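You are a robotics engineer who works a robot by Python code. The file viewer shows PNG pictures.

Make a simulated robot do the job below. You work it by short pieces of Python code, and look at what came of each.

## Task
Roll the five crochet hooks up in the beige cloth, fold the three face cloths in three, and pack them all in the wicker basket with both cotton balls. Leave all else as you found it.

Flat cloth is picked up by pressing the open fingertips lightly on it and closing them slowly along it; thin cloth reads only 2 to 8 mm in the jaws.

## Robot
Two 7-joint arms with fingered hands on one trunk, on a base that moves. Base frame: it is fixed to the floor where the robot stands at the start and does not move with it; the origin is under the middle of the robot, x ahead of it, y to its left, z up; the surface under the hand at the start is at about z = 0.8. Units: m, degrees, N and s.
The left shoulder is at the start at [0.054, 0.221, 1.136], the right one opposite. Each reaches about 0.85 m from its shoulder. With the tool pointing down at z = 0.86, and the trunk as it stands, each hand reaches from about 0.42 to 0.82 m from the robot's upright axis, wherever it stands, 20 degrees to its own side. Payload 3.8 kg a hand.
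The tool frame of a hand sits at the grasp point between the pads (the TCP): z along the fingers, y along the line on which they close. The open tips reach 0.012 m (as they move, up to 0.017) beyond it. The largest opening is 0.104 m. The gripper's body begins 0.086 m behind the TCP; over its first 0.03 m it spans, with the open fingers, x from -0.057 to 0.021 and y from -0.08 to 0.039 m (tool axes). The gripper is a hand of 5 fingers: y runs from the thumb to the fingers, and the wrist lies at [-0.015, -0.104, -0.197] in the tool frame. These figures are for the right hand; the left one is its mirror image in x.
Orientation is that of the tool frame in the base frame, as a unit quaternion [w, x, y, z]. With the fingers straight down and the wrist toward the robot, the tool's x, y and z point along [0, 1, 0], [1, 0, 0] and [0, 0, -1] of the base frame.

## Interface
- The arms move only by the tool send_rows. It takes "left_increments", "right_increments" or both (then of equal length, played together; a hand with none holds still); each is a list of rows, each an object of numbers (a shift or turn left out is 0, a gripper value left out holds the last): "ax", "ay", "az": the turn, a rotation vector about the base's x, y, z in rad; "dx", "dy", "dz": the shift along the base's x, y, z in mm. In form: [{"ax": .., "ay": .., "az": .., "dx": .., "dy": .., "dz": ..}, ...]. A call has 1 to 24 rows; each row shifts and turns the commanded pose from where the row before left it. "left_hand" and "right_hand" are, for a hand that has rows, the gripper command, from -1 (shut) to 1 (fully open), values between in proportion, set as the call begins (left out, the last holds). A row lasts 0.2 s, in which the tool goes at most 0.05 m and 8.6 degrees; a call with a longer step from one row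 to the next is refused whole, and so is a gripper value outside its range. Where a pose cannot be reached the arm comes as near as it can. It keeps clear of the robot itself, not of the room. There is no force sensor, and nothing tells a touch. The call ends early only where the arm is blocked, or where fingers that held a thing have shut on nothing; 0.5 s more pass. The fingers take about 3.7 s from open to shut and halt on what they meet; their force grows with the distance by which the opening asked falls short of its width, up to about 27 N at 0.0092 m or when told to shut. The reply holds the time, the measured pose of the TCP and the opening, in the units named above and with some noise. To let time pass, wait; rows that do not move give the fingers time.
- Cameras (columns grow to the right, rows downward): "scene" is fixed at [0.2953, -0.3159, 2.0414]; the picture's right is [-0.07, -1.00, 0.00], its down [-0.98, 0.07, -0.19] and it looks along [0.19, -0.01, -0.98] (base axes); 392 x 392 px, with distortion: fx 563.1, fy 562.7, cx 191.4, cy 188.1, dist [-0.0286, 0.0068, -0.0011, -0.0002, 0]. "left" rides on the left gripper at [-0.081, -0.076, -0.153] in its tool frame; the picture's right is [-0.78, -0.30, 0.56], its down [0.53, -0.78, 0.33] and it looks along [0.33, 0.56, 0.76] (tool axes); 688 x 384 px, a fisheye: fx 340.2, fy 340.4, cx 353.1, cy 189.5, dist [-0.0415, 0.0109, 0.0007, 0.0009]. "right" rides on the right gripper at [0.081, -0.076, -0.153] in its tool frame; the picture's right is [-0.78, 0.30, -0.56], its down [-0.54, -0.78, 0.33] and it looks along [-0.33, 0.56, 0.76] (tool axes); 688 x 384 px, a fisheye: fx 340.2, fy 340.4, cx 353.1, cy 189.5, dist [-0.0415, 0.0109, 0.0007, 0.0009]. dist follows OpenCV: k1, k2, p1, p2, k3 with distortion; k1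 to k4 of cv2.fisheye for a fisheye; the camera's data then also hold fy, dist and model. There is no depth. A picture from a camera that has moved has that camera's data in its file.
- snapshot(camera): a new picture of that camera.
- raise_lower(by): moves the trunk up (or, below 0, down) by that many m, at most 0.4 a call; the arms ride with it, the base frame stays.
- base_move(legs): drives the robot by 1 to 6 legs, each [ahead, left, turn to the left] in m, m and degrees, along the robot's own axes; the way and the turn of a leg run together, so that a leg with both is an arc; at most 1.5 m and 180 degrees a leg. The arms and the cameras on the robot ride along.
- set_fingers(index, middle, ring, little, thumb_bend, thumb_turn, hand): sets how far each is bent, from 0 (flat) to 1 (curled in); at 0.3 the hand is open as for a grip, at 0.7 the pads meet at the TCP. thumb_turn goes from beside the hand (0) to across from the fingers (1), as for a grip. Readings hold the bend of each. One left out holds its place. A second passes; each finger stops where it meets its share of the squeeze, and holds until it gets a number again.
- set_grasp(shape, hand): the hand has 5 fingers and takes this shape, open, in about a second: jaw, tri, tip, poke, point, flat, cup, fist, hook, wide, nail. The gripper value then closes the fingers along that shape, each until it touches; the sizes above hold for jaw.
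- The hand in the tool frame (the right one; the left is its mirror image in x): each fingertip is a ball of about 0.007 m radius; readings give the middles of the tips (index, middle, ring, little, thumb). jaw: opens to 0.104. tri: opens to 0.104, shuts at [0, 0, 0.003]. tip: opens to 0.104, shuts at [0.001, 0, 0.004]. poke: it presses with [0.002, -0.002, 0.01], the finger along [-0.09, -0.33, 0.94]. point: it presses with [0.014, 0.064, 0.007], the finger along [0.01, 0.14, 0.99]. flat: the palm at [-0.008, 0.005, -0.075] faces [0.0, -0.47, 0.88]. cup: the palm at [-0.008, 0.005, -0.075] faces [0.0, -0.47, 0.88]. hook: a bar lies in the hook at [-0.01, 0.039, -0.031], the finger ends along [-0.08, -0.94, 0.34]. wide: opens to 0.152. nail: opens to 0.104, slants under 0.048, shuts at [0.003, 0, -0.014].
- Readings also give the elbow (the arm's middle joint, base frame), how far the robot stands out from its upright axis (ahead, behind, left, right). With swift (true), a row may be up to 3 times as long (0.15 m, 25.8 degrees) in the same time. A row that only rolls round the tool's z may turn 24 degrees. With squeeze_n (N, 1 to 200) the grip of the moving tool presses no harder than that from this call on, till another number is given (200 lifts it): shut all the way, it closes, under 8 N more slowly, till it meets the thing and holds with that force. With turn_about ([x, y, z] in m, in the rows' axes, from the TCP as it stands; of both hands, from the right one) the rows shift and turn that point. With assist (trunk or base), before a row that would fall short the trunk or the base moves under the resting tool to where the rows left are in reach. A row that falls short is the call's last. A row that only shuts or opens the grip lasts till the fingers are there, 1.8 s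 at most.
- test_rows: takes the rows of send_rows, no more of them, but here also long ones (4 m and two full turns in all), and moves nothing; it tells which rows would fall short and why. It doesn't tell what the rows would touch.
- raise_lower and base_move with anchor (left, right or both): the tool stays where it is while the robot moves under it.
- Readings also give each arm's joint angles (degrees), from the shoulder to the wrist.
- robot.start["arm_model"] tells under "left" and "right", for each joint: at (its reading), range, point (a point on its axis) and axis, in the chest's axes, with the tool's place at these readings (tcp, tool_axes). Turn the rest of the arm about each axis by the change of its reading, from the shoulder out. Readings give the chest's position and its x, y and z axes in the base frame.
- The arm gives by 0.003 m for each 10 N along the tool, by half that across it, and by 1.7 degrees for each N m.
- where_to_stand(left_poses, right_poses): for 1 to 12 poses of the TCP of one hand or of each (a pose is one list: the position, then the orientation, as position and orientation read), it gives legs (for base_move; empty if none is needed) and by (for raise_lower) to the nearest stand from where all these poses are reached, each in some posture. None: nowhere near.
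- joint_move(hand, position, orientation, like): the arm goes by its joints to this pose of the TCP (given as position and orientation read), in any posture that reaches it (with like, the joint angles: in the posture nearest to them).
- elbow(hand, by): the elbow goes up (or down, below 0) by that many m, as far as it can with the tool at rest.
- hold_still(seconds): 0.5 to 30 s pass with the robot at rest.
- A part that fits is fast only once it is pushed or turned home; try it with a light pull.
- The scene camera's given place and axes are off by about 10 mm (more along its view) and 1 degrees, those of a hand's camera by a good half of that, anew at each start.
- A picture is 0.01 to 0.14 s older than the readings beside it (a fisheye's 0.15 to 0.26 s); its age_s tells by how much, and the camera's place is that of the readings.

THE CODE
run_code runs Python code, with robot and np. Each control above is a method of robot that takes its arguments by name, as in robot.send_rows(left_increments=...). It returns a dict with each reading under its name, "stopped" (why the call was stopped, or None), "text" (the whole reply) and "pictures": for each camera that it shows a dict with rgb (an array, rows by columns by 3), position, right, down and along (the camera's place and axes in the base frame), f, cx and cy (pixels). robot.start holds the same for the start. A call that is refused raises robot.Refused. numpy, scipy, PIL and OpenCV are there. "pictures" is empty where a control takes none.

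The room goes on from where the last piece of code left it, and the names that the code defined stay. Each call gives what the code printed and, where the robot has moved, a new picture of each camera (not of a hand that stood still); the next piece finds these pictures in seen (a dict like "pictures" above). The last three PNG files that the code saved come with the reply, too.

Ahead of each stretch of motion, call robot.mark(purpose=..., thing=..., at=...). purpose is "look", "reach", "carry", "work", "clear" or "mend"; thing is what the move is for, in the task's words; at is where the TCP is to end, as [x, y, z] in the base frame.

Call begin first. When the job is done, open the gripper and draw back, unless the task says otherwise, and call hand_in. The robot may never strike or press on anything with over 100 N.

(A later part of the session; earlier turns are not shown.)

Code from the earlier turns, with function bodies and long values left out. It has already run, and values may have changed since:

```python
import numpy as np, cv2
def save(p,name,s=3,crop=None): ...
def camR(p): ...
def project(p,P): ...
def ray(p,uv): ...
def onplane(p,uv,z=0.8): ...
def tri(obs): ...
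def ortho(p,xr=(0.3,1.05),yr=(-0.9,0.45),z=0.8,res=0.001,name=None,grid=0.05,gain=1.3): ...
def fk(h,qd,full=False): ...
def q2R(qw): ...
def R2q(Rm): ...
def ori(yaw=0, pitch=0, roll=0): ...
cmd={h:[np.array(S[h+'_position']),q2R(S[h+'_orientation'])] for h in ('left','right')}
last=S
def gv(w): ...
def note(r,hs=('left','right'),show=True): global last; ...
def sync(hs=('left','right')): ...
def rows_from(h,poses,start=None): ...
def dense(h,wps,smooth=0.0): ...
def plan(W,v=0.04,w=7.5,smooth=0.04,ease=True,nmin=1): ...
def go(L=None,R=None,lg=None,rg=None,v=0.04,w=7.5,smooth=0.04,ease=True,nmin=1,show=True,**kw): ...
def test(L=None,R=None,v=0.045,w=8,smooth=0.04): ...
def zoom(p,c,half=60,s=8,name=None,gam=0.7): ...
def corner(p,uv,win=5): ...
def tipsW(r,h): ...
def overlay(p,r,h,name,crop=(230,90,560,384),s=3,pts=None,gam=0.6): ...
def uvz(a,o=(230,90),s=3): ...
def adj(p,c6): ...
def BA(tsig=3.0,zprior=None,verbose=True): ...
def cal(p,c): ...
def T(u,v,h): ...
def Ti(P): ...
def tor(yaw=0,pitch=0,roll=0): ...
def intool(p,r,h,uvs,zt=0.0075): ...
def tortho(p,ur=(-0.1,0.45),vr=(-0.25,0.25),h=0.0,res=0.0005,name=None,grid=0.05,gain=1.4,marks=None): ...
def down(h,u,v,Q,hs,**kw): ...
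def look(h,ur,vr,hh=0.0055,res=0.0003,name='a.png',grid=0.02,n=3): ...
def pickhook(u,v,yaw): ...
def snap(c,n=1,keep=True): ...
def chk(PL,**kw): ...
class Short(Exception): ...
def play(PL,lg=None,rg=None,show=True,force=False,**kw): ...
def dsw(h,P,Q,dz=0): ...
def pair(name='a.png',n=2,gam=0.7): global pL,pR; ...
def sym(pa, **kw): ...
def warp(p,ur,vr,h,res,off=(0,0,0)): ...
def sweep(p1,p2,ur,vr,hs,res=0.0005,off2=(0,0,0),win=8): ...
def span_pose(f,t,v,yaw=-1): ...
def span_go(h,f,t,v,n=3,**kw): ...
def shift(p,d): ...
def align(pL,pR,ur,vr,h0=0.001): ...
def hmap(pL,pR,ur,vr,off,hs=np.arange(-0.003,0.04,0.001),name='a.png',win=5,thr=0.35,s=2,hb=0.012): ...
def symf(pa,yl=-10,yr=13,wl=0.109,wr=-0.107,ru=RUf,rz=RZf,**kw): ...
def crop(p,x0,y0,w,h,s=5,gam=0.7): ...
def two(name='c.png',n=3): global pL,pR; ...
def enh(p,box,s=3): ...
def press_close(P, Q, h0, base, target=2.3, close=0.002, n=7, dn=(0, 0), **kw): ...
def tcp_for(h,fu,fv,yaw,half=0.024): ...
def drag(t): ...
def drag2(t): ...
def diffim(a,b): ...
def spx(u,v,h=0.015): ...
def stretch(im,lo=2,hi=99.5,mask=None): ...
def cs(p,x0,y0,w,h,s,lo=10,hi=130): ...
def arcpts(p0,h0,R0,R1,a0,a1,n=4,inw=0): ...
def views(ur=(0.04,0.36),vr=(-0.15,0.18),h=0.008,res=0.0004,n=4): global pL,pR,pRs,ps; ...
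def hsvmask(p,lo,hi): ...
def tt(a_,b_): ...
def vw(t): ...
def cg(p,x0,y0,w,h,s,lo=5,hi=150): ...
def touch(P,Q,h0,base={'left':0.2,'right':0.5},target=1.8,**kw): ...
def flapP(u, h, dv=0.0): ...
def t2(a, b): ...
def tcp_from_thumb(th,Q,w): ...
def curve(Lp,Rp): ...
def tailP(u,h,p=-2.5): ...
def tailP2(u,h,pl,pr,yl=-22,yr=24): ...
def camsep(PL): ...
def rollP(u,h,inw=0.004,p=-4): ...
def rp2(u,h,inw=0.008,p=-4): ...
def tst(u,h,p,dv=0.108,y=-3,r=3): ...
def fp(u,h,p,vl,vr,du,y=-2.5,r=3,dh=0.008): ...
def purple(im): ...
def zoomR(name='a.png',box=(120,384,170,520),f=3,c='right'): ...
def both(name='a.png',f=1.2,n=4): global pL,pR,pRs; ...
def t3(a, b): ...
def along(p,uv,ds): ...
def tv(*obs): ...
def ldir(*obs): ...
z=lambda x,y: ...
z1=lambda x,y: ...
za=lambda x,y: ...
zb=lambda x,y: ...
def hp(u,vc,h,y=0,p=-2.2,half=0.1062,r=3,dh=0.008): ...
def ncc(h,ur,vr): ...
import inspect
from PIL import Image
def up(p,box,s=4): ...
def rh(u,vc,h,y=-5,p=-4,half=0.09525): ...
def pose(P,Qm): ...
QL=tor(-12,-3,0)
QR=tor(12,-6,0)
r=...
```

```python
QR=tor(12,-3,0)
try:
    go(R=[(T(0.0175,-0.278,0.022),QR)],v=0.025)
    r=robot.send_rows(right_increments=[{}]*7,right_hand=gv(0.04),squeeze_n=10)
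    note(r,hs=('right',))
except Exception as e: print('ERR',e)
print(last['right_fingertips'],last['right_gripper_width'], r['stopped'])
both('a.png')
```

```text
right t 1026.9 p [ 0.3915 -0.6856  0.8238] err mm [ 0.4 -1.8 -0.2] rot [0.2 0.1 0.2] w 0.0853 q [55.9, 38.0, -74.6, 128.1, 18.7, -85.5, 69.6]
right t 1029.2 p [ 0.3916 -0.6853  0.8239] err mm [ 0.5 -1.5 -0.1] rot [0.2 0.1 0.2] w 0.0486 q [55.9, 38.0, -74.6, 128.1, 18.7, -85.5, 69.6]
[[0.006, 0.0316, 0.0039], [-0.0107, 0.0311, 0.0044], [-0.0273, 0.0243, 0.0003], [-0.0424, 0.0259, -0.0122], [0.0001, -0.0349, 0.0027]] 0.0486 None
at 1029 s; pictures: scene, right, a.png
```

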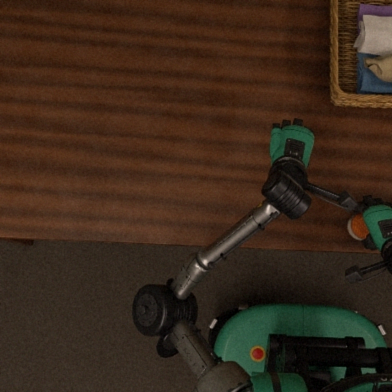

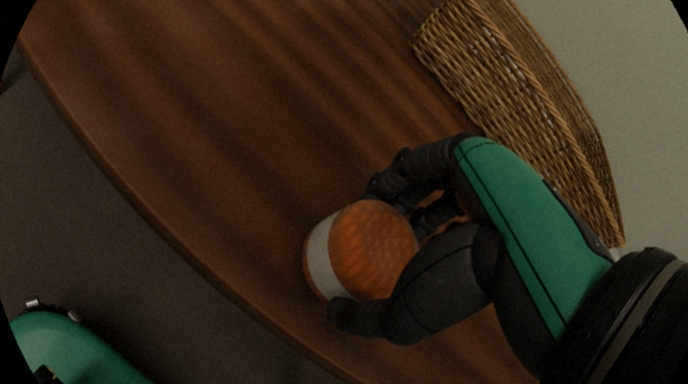

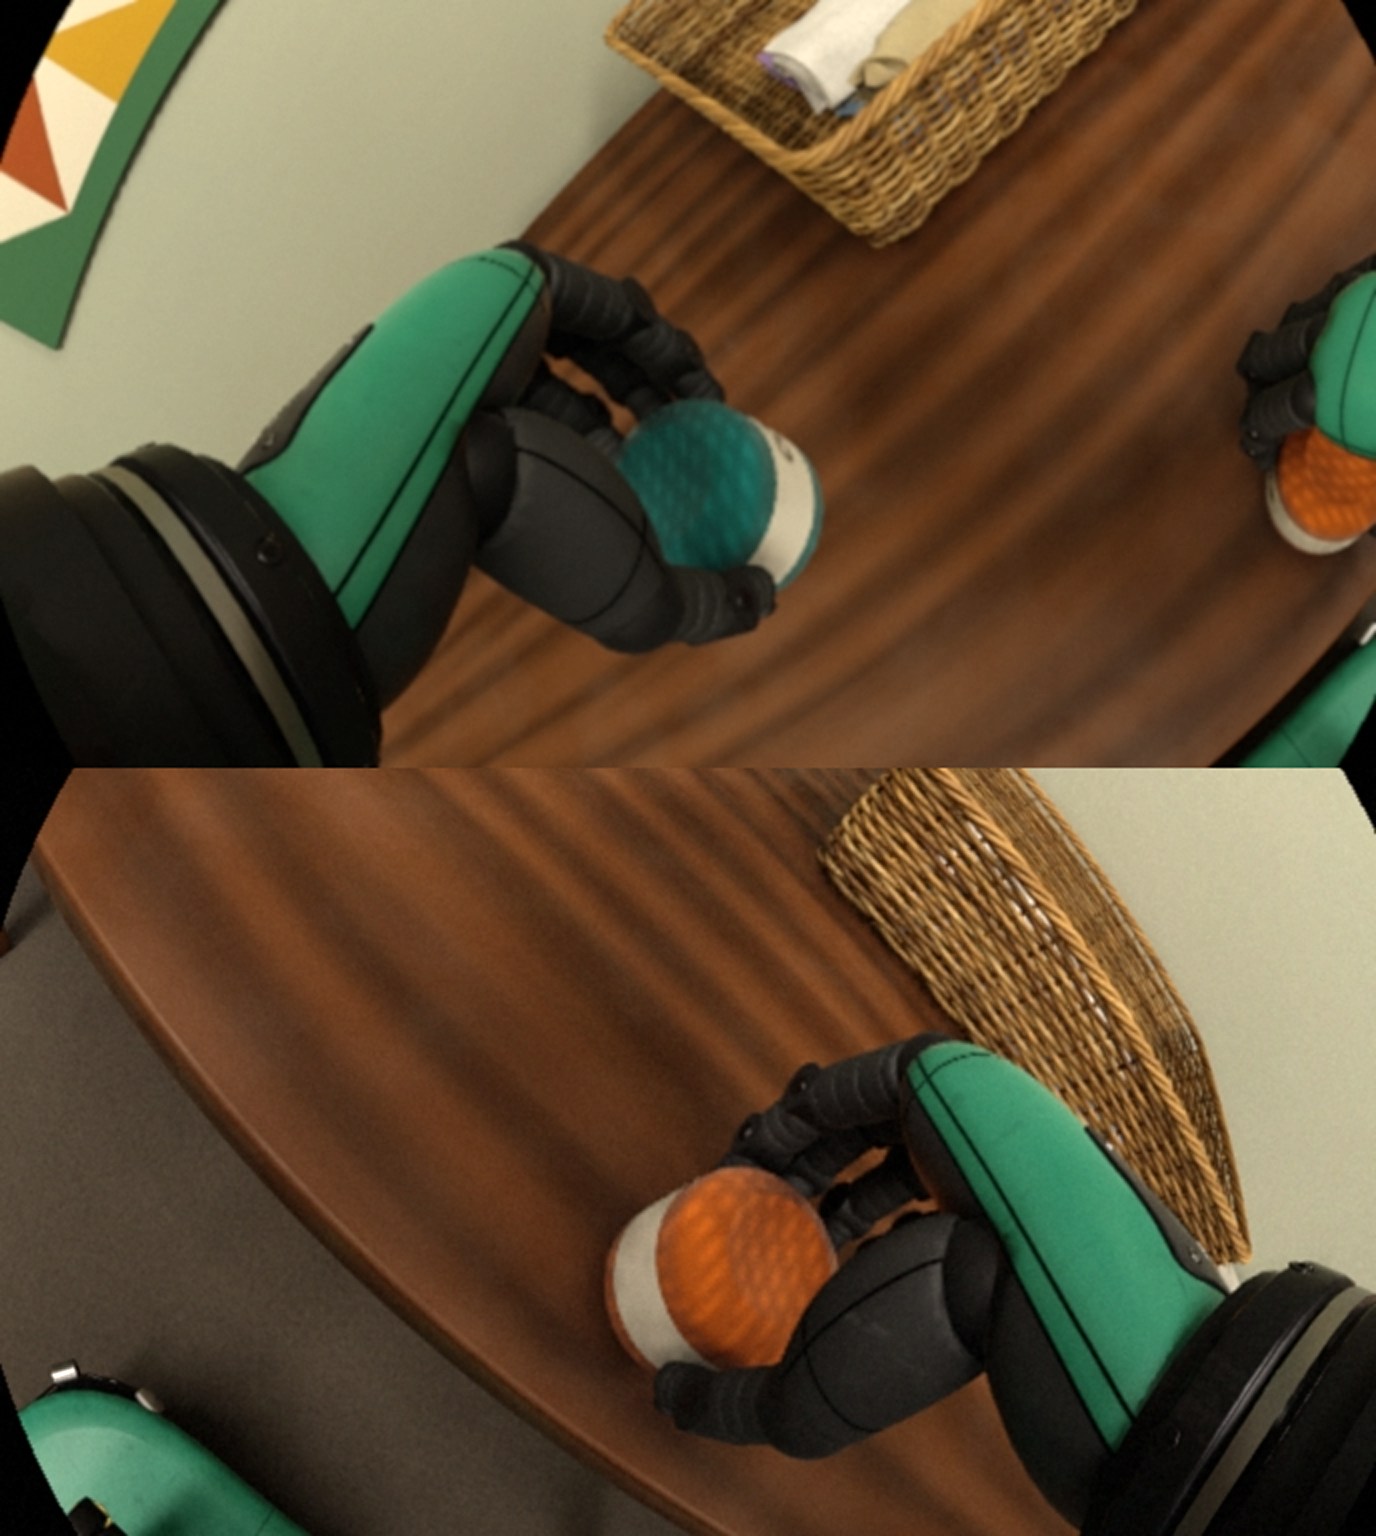

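```python
robot.mark(purpose='carry',thing='orange cotton ball',at=[float(x) for x in T(0.468,-0.577,0.035)])
try:
    go(R=[(T(0.025,-0.285,0.07),QR),(T(0.14,-0.355,0.165),tor(12,-4,0))],v=0.03)
except Exception as e: print('ERR',e)
print(last['right_fingertips'],last['right_gripper_width'],last['left_gripper_width'],last['stands out'])
pr0=snap('right',n=3); pl0=snap('left',n=3)
ok=last['right_gripper_width']>0.044 and last['left_gripper_width']>0.044
if ok:
    r=robot.base_move(legs=[[0.10,-0.212,0.3]])
    note(r,show=False); sync()
    xy=r['robot x, y, heading']; print(r['stopped'], xy, Ti(np.array([xy[0],xy[1],0.8])), r['time_s'])
    print({k:np.round(Ti(v[0]),4) for k,v in cmd.items()})
both('a.png')
```

```text
right t 1031.5 p [ 0.5028 -0.7782  0.9669] err mm [ 0.6 -1.6 -0.1] rot [-0.1  0.2  0.1] w 0.0481 q [71.8, 43.4, -57.1, 115.5, 45.9, -83.9, 49.1]
[[0.006, 0.0316, 0.0039], [-0.0107, 0.0311, 0.0044], [-0.0273, 0.0243, 0.0003], [-0.0424, 0.0259, -0.0122], [0.0001, -0.0349, 0.0027]] 0.0481 0.047 [0.6, 0.39, 0.47, 0.48]
None [0.055, -0.8431, -6.1] [-0.29422466 -0.48085784 -0.002     ] 1033.6
{'left': array([ 0.242 , -0.3098,  0.1698]), 'right': array([ 0.2452, -0.5647,  0.165 ])}
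at 1034 s; pictures: scene, right, left, a.png
```

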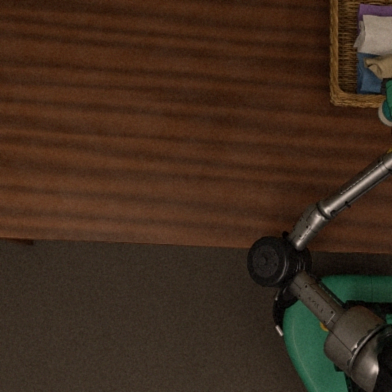

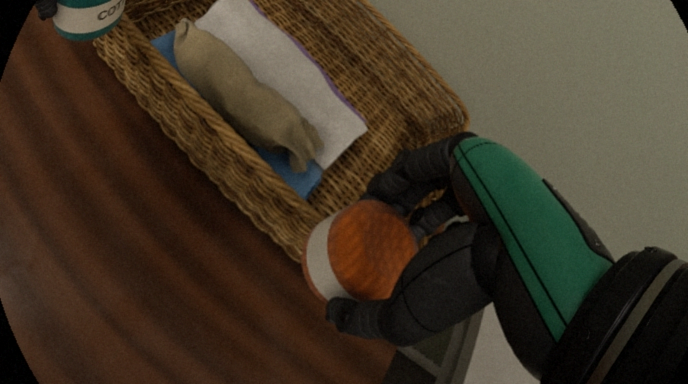

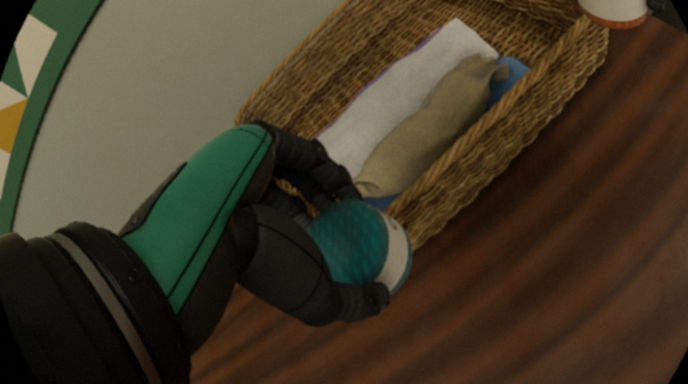

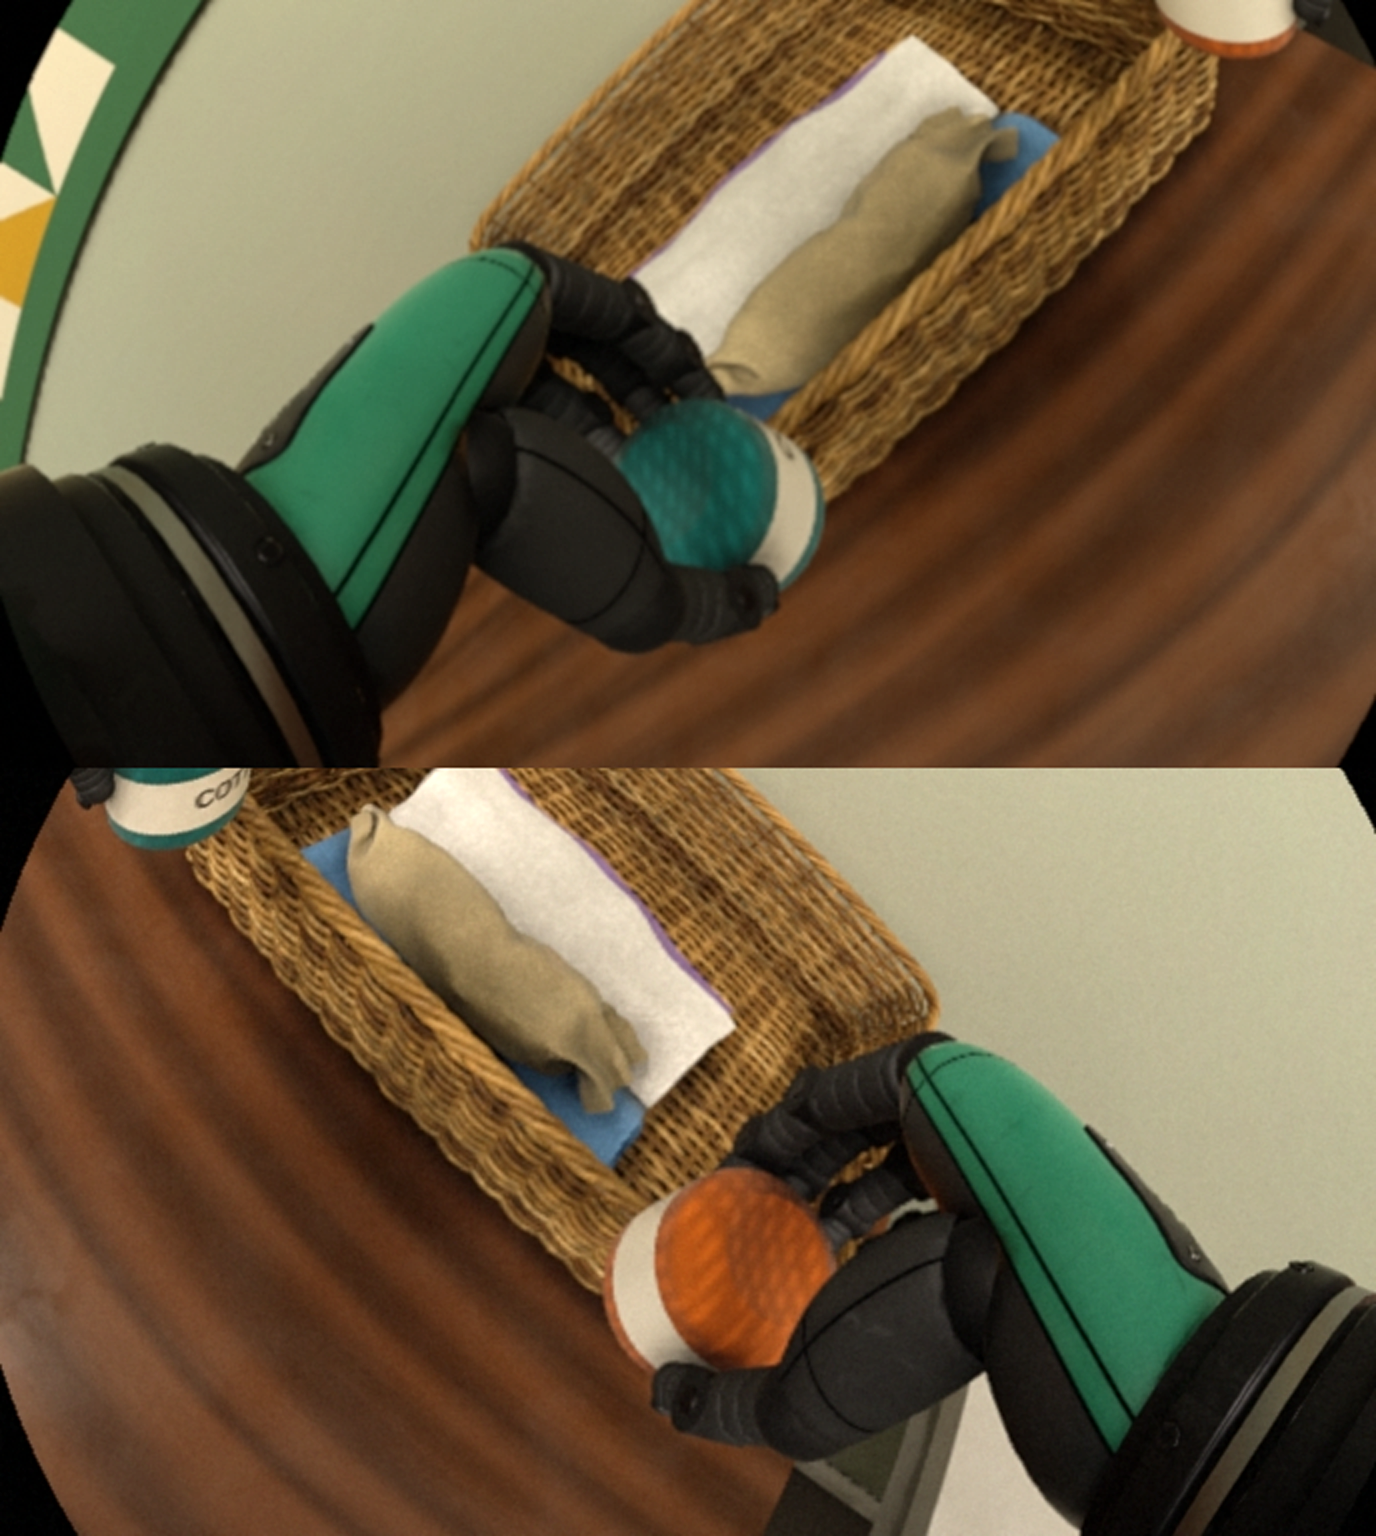

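```python
QR=tor(15,-3,0)
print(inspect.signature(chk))
try:
    go(R=[(T(0.40,-0.575,0.165),tor(14,-4,0)),(T(0.462,-0.577,0.115),QR)],v=0.035)
except Exception as e: print('ERR',e)
print(last['right_gripper_width'])
views(ur=(0.30,0.62),vr=(-0.70,-0.44),h=0.012,res=0.0004)
t=robot.test_rows(right_increments=[{'dz':-40},{'dz':-42}]); print(t['text'])
```

```text
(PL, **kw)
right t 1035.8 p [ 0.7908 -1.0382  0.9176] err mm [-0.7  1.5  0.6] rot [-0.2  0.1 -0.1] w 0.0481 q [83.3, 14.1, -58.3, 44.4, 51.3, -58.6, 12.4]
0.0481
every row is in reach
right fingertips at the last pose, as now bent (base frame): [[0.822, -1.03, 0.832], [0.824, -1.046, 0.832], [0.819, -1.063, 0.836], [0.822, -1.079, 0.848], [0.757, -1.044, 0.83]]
at 1036 s; pictures: scene, right, a.png, b.png, c.png
```

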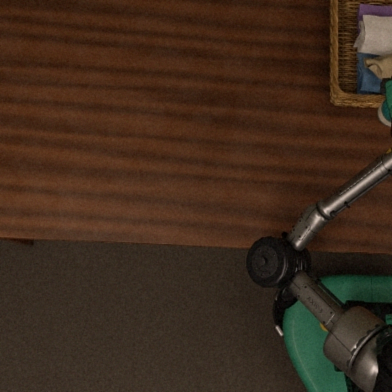

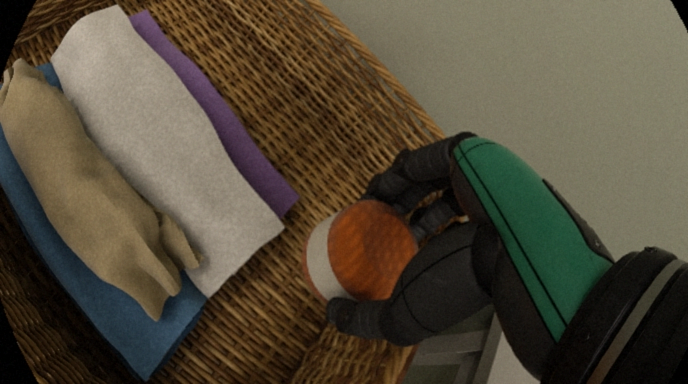

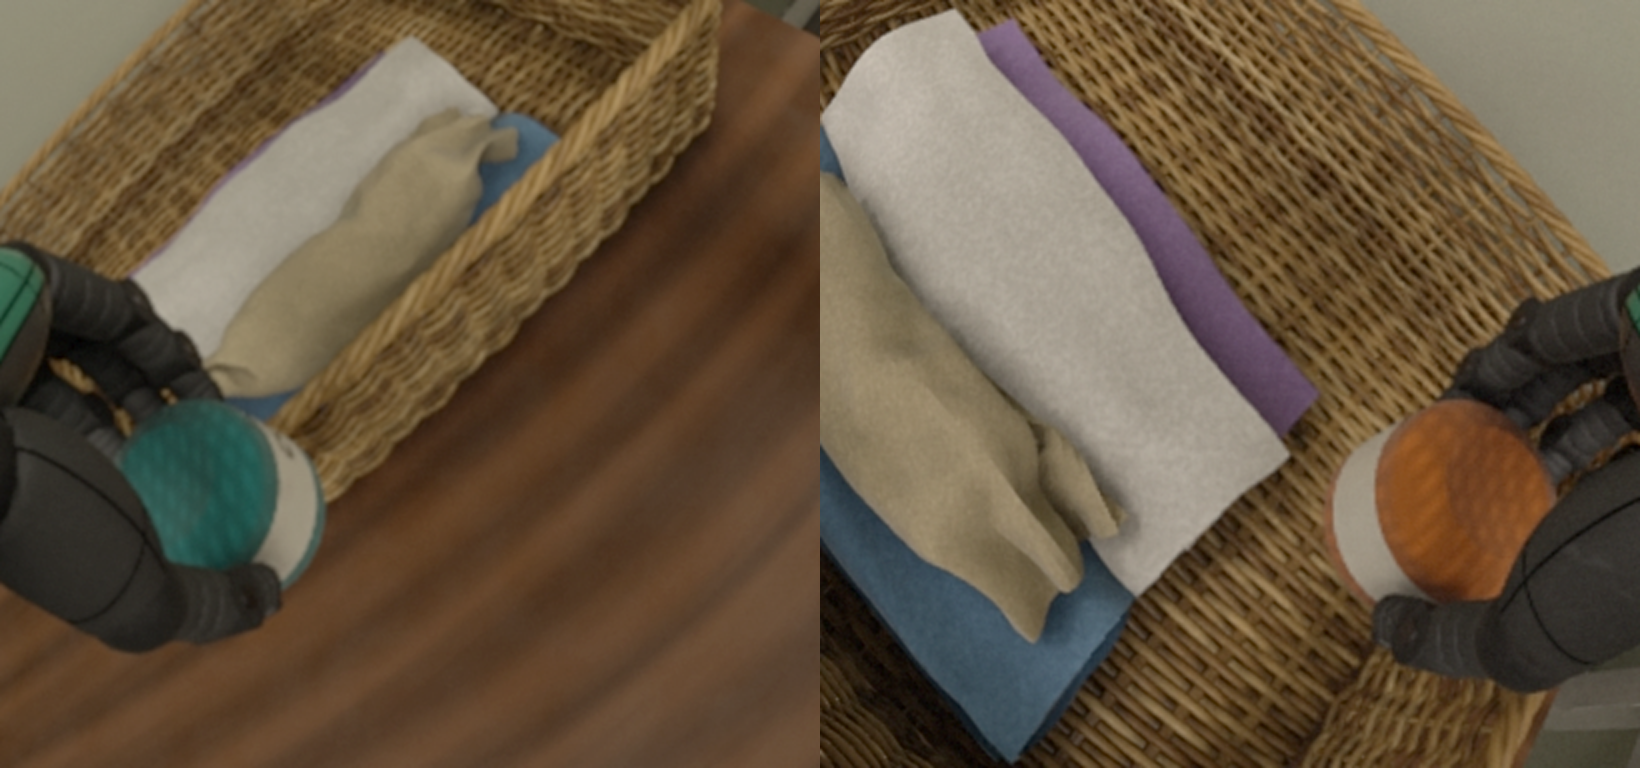

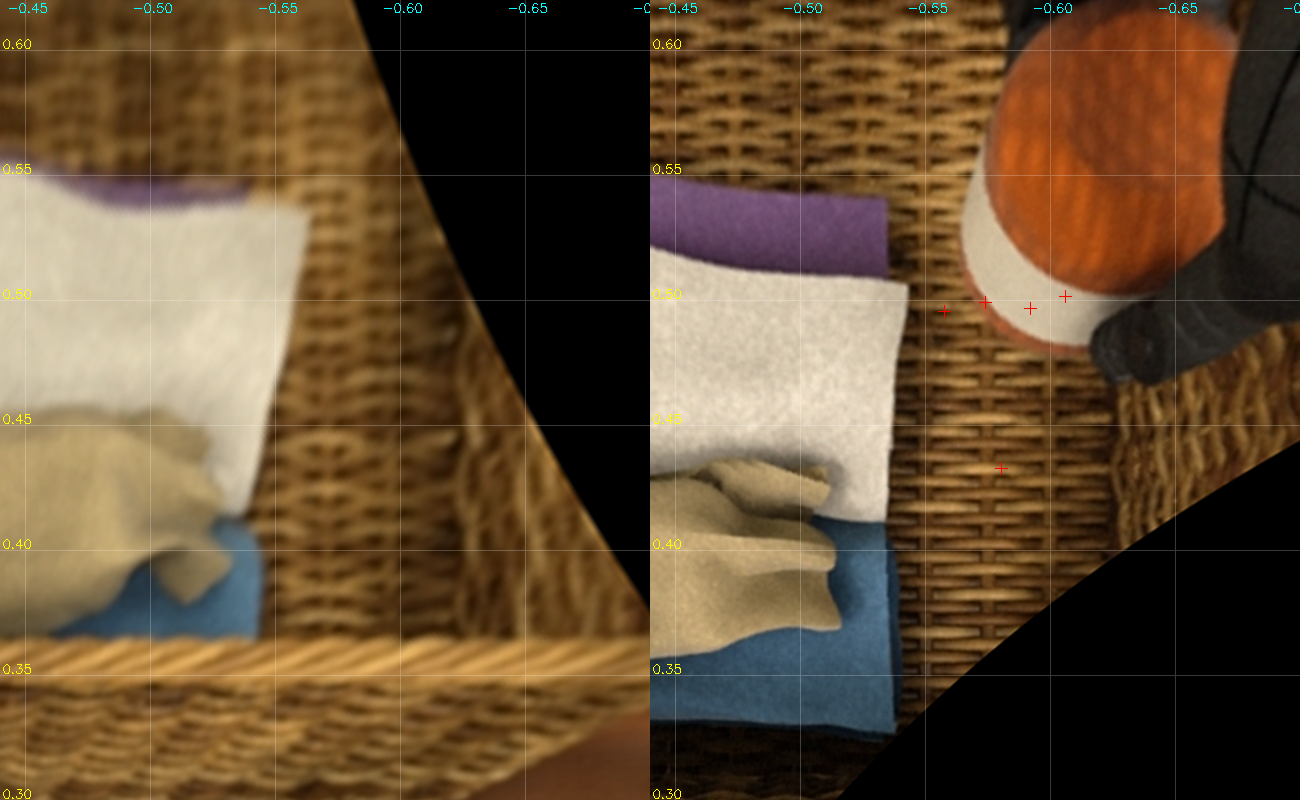

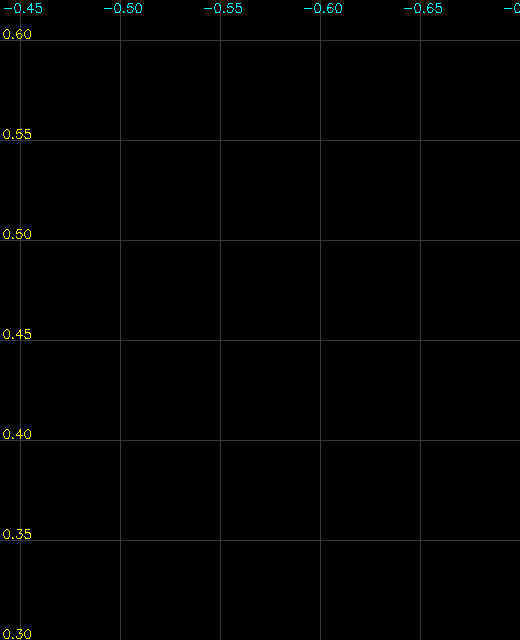

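```python
try:
    go(R=[(T(0.466,-0.578,0.038),QR)],v=0.02)
    b0=(last['right_position'][2]-cmd['right'][0][2])*1000
    Hh=touch({'right':(0.466,-0.578)},{'right':QR},{'right':0.0335},base={'right':0.1},target=1.0); print(Hh)
except Exception as e: print('ERR',e)
print(last['right_gripper_width'],last['right_fingertips'])
both('a.png')
```

```text
right t 1037.3 p [ 0.7951 -1.0398  0.8404] err mm [-0.3  1.4  0.4] rot [-0.3 -0.  -0.1] w 0.0481 q [78.6, 9.8, -58.0, 34.7, 50.3, -49.2, 8.3]
press {'right': -0.7} {'right': 0.0335}
press {'right': -0.3} {'right': 0.031}
press {'right': 0.3} {'right': 0.0285}
press {'right': 0.2} {'right': 0.026}
{'right': 0.023500000000000007}
0.0483 [[0.006, 0.0316, 0.0039], [-0.0107, 0.0311, 0.0044], [-0.0273, 0.0243, 0.0003], [-0.0424, 0.0259, -0.0122], [0.0001, -0.0349, 0.0027]]
at 1040 s; pictures: scene, right, a.png
```

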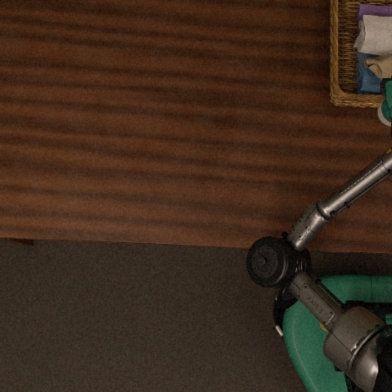

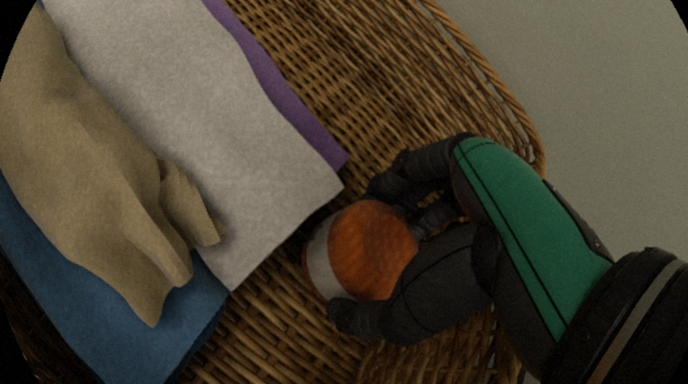

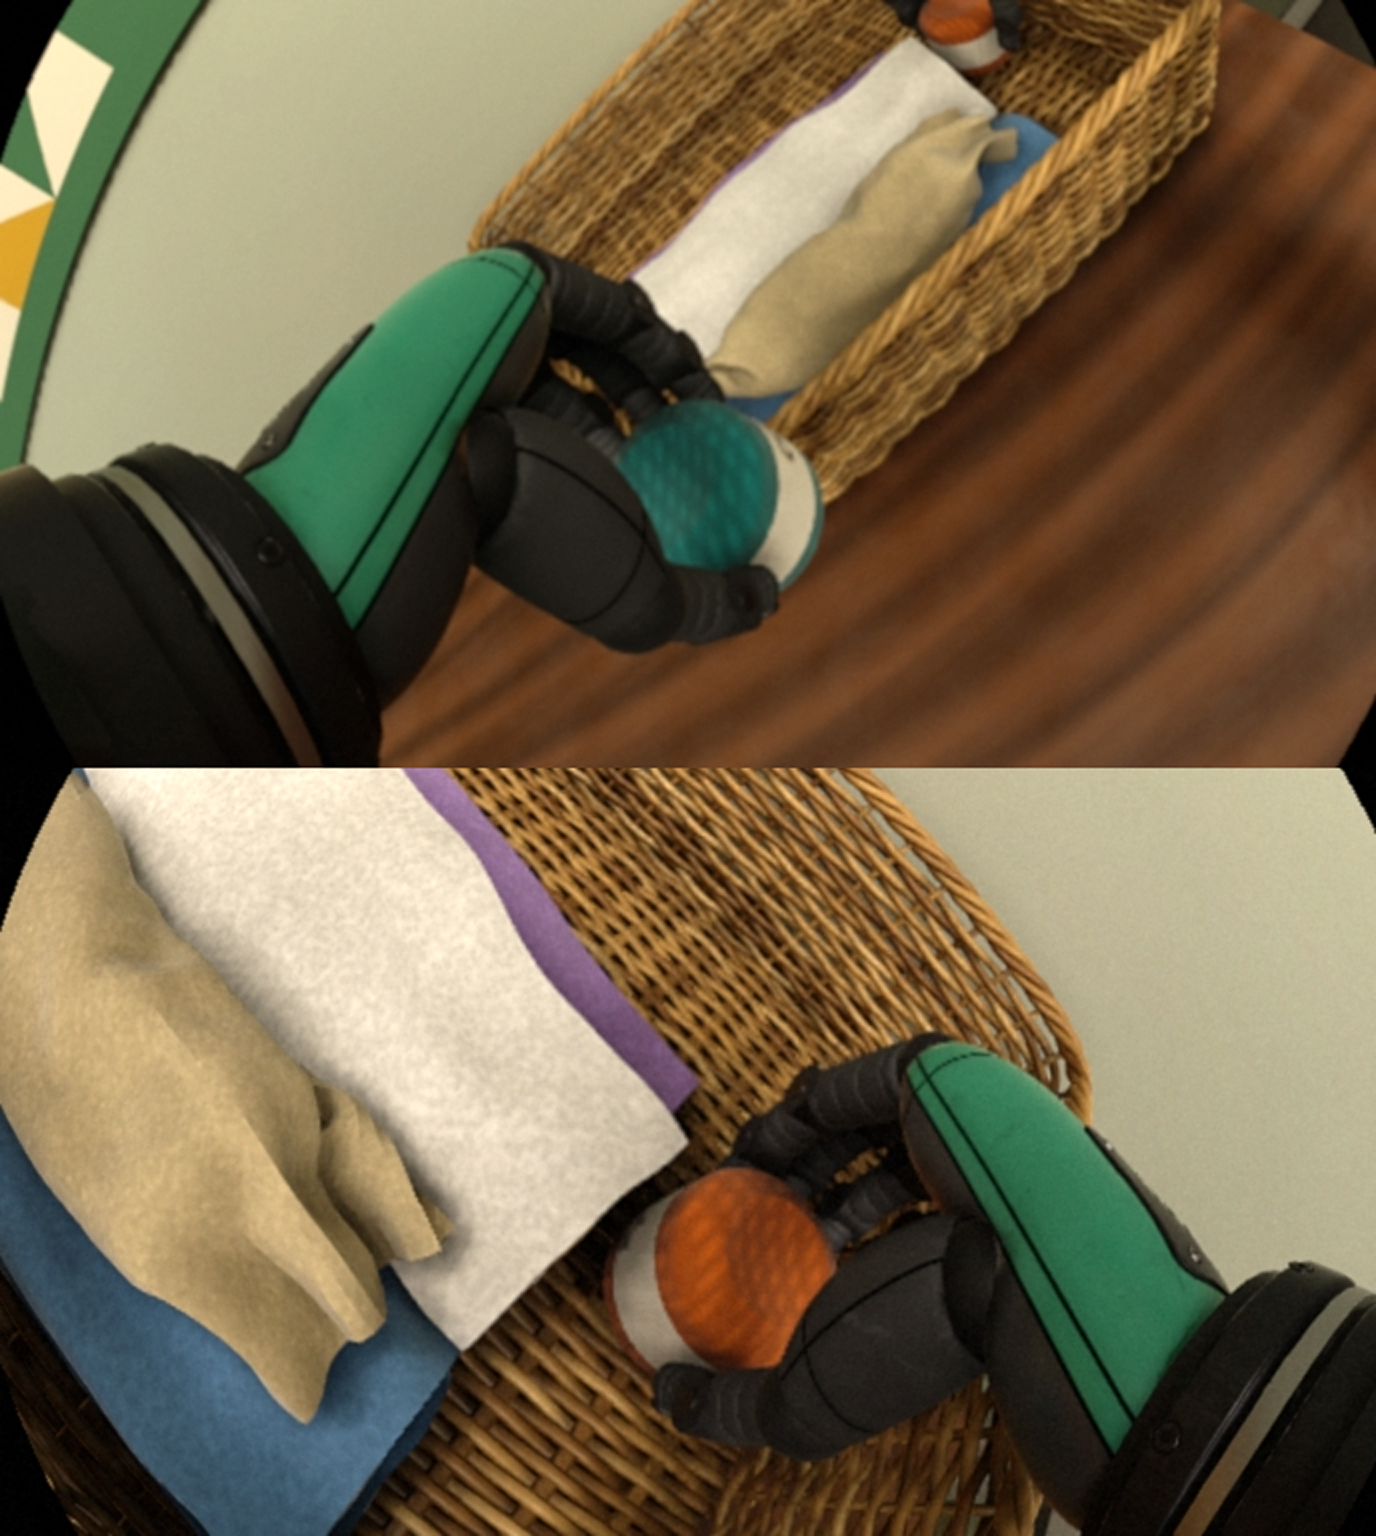

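```python
pr=snap('right',n=5); pl=snap('left',n=5)
A=np.hstack([up(pr0,(290,180,440,330),6),up(pr,(290,180,440,330),6)]); Image.fromarray(A).save('a.png')
Image.fromarray(up(pl,(420,0,560,80),10)).save('b.png')
print(Ti(np.array(last['right_position'])),Ti(cmd['right'][0]))
```

```text
[ 0.46575807 -0.57810753  0.0263    ] [ 0.466 -0.578  0.026]
at 1040 s; pictures: a.png, b.png
```

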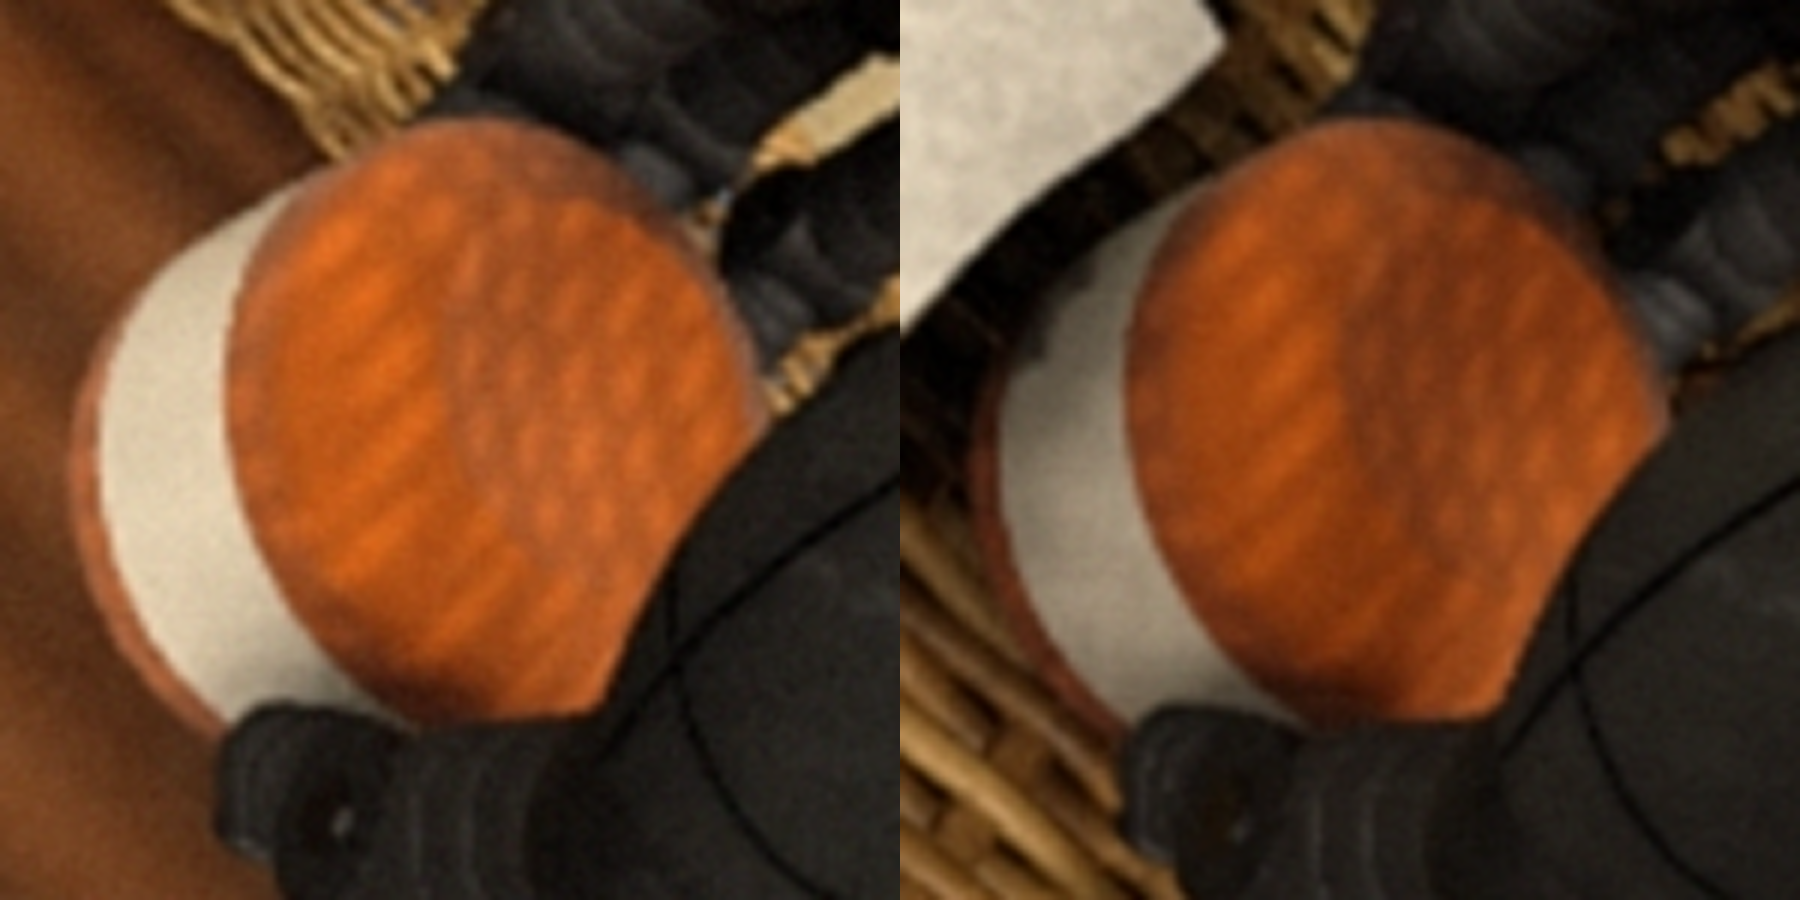

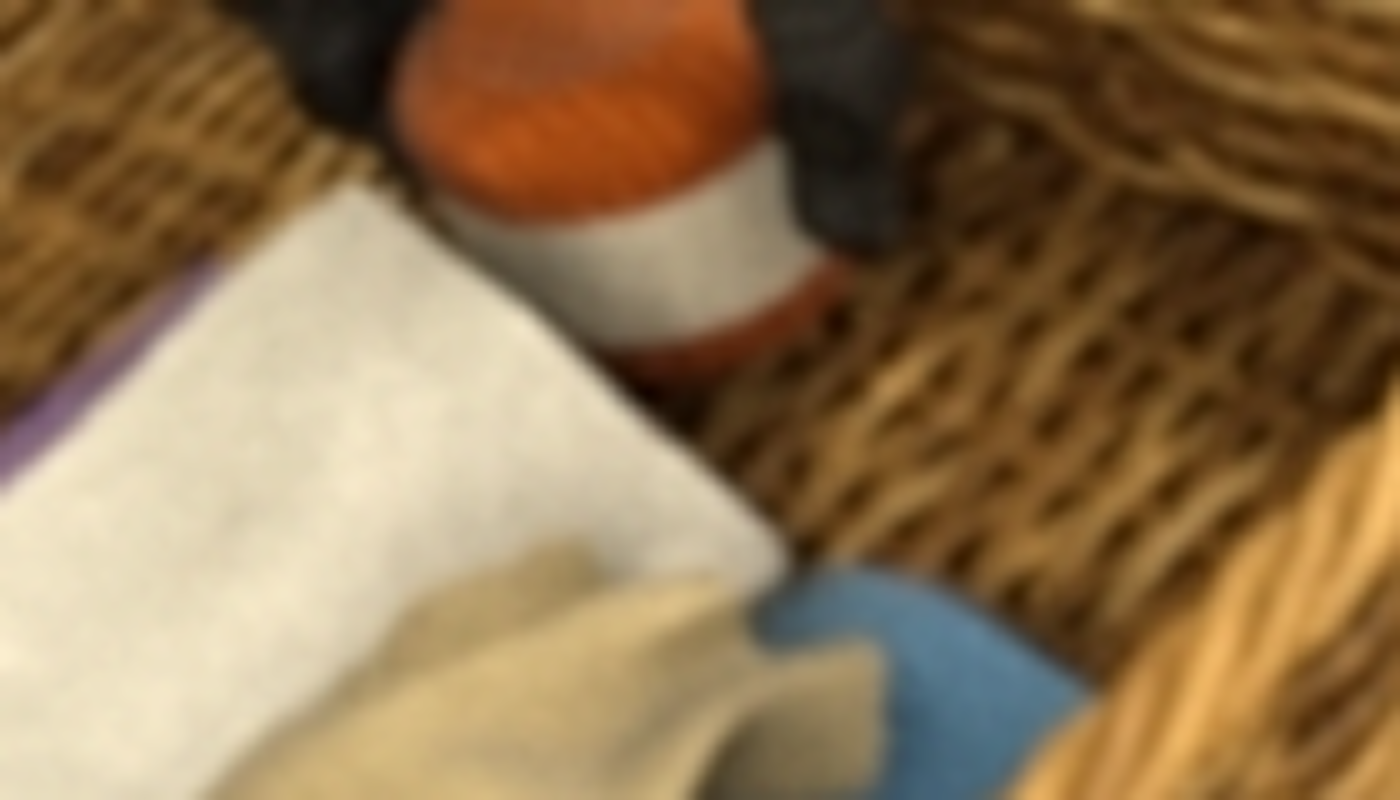

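```python
try:
    Hh=touch({'right':(0.466,-0.578)},{'right':QR},{'right':0.023},base={'right':0.0},target=1.0); print(Hh)
except Exception as e: print('ERR',e)
print(last['right_gripper_width'],last['right_fingertips'],Ti(np.array(last['right_position'])),Ti(cmd['right'][0]))
pr=snap('right',n=5); pl=snap('left',n=5)
A=np.hstack([up(pr0,(290,180,440,330),6),up(pr,(290,180,440,330),6)]); Image.fromarray(A).save('a.png')
Image.fromarray(up(pl,(420,0,560,80),10)).save('b.png')
```

```text
press {'right': 2.8} {'right': 0.023}
{'right': np.float64(0.024799999999999912)}
0.0483 [[0.0057, 0.0297, 0.0041], [-0.0107, 0.0311, 0.0044], [-0.0273, 0.0243, 0.0003], [-0.0424, 0.0259, -0.0122], [0.0001, -0.0349, 0.0027]] [ 0.46590267 -0.57768434  0.0258    ] [ 0.466 -0.578  0.023]
at 1041 s; pictures: scene, a.png, b.png
```

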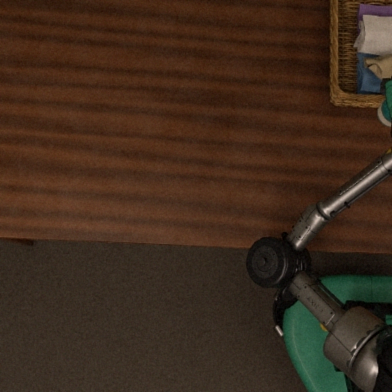

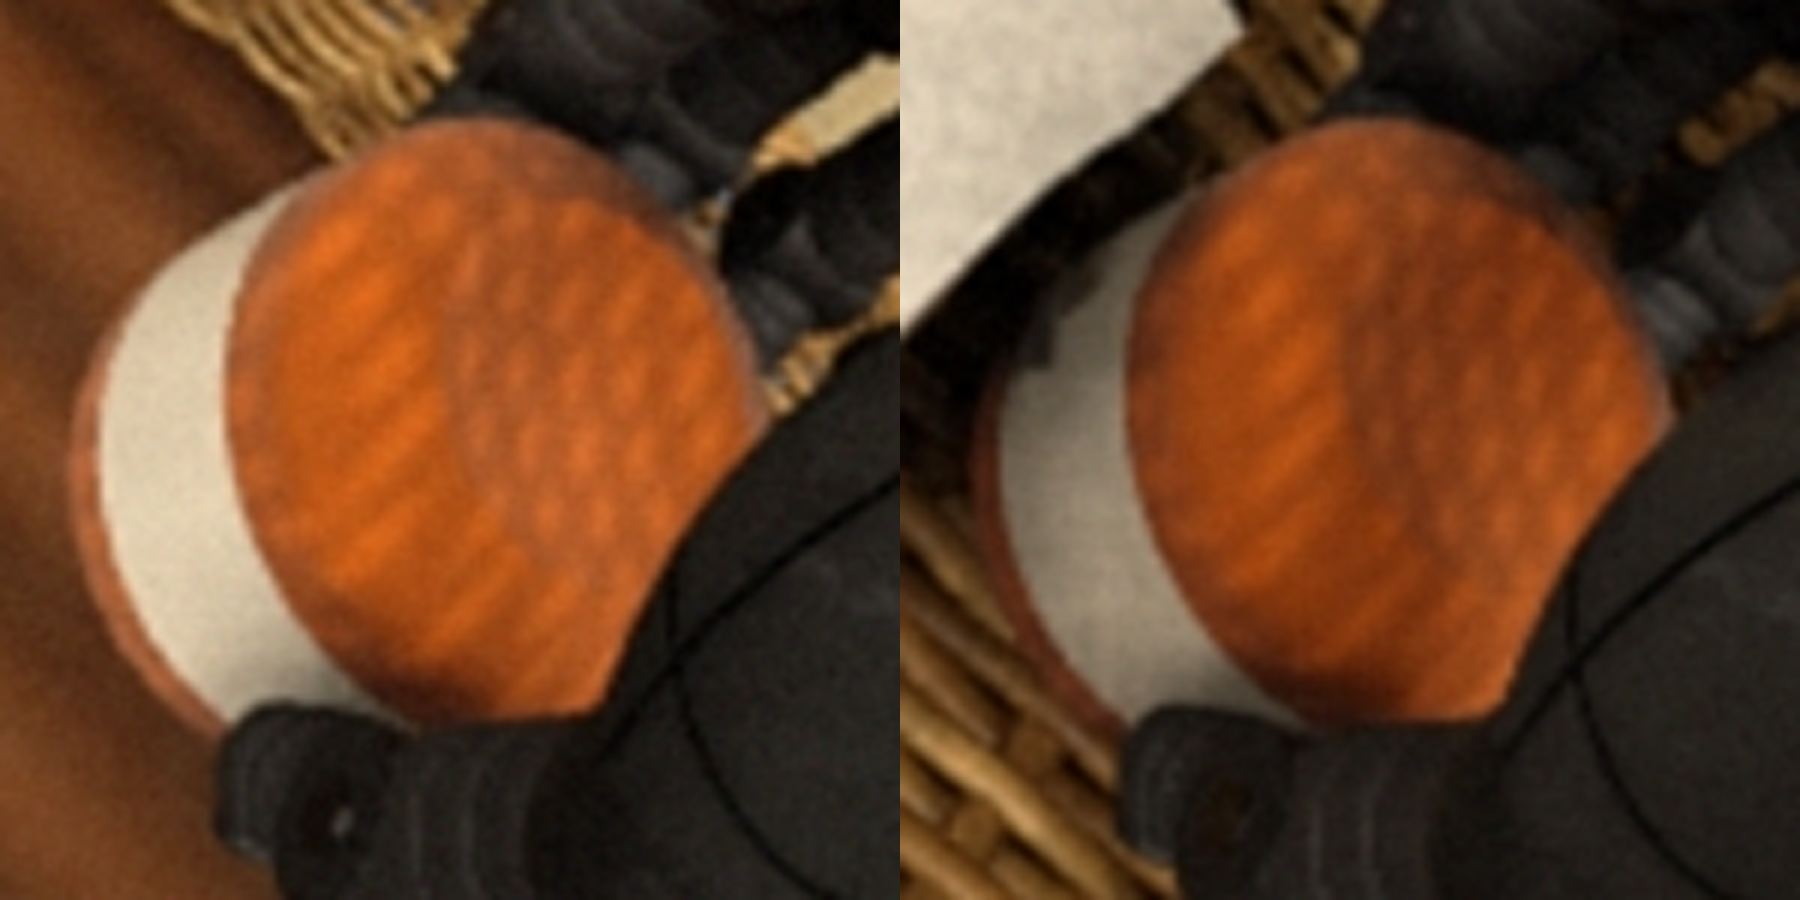

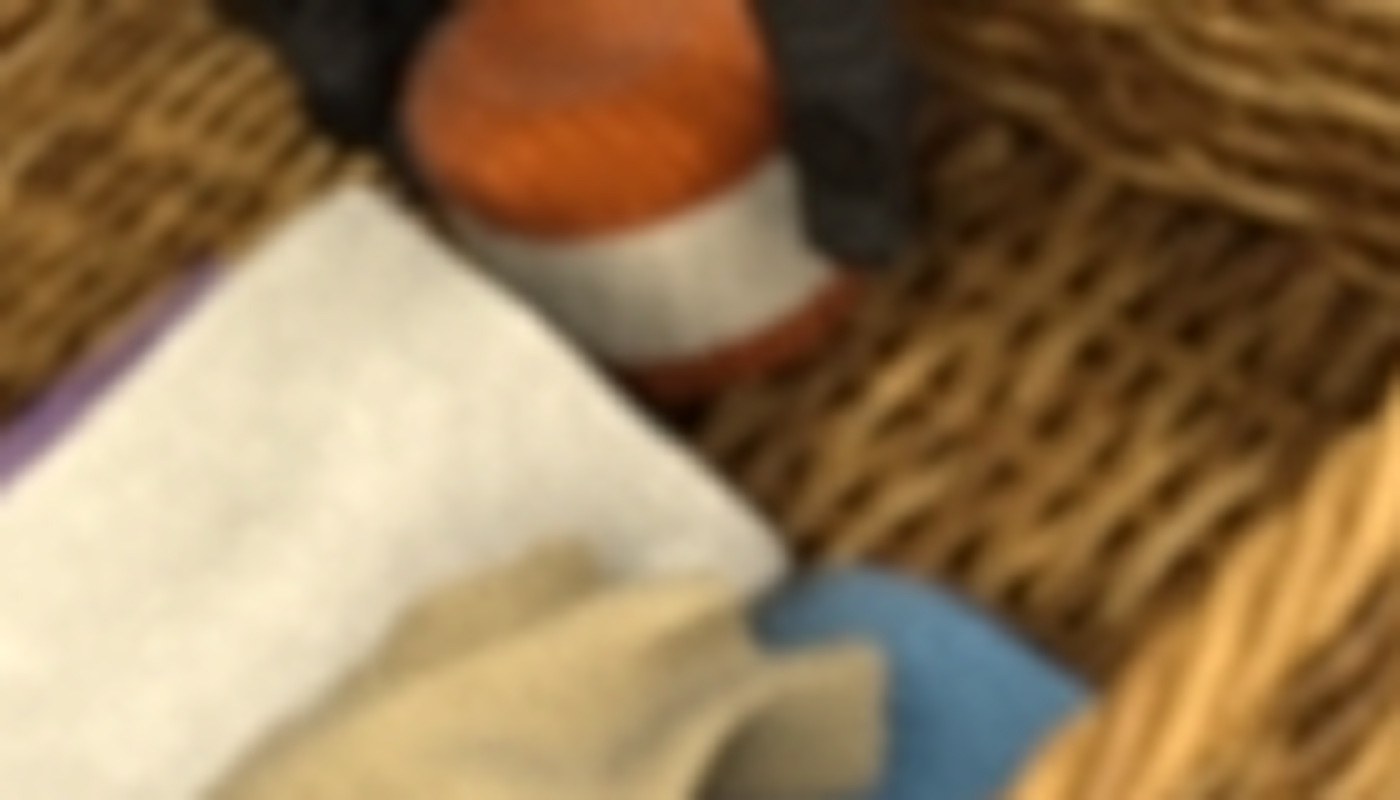

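```python
robot.mark(purpose='clear',thing='orange cotton ball',at=[float(x) for x in T(0.14,-0.66,0.18)])
try:
    go(R=[(T(0.466,-0.578,0.026),QR)],rg=gv(0.072),nmin=5)
    print(last['right_fingertips'])
    if last['right_gripper_width']>0.064:
        go(R=[(T(0.465,-0.578,0.09),QR),(T(0.44,-0.58,0.15),tor(14,-5,0))],v=0.025,smooth=0.02)
except Exception as e: print('ERR',e)
views(ur=(0.30,0.62),vr=(-0.70,-0.44),h=0.045,res=0.0004)
```

```text
right t 1043.1 p [ 0.7953 -1.0413  0.8276] err mm [-0.1 -0.1 -0.4] rot [-0.3  0.1 -0. ] w 0.0721 q [78.0, 8.7, -57.7, 32.2, 50.3, -47.4, 7.0]
[[0.0062, 0.0428, 0.0043], [-0.0102, 0.0428, 0.0042], [-0.0287, 0.0445, 0.0009], [-0.0414, 0.0449, -0.013], [-0.0001, -0.0437, 0.0033]]
right t 1044.9 p [ 0.7691 -1.0399  0.9525] err mm [-0.2 -0.2  0.5] rot [ 0.1 -0.1  0.2] w 0.0721 q [82.2, 21.7, -57.8, 60.3, 49.7, -63.7, 20.0]
at 1045 s; pictures: scene, right, a.png, b.png, c.png
```

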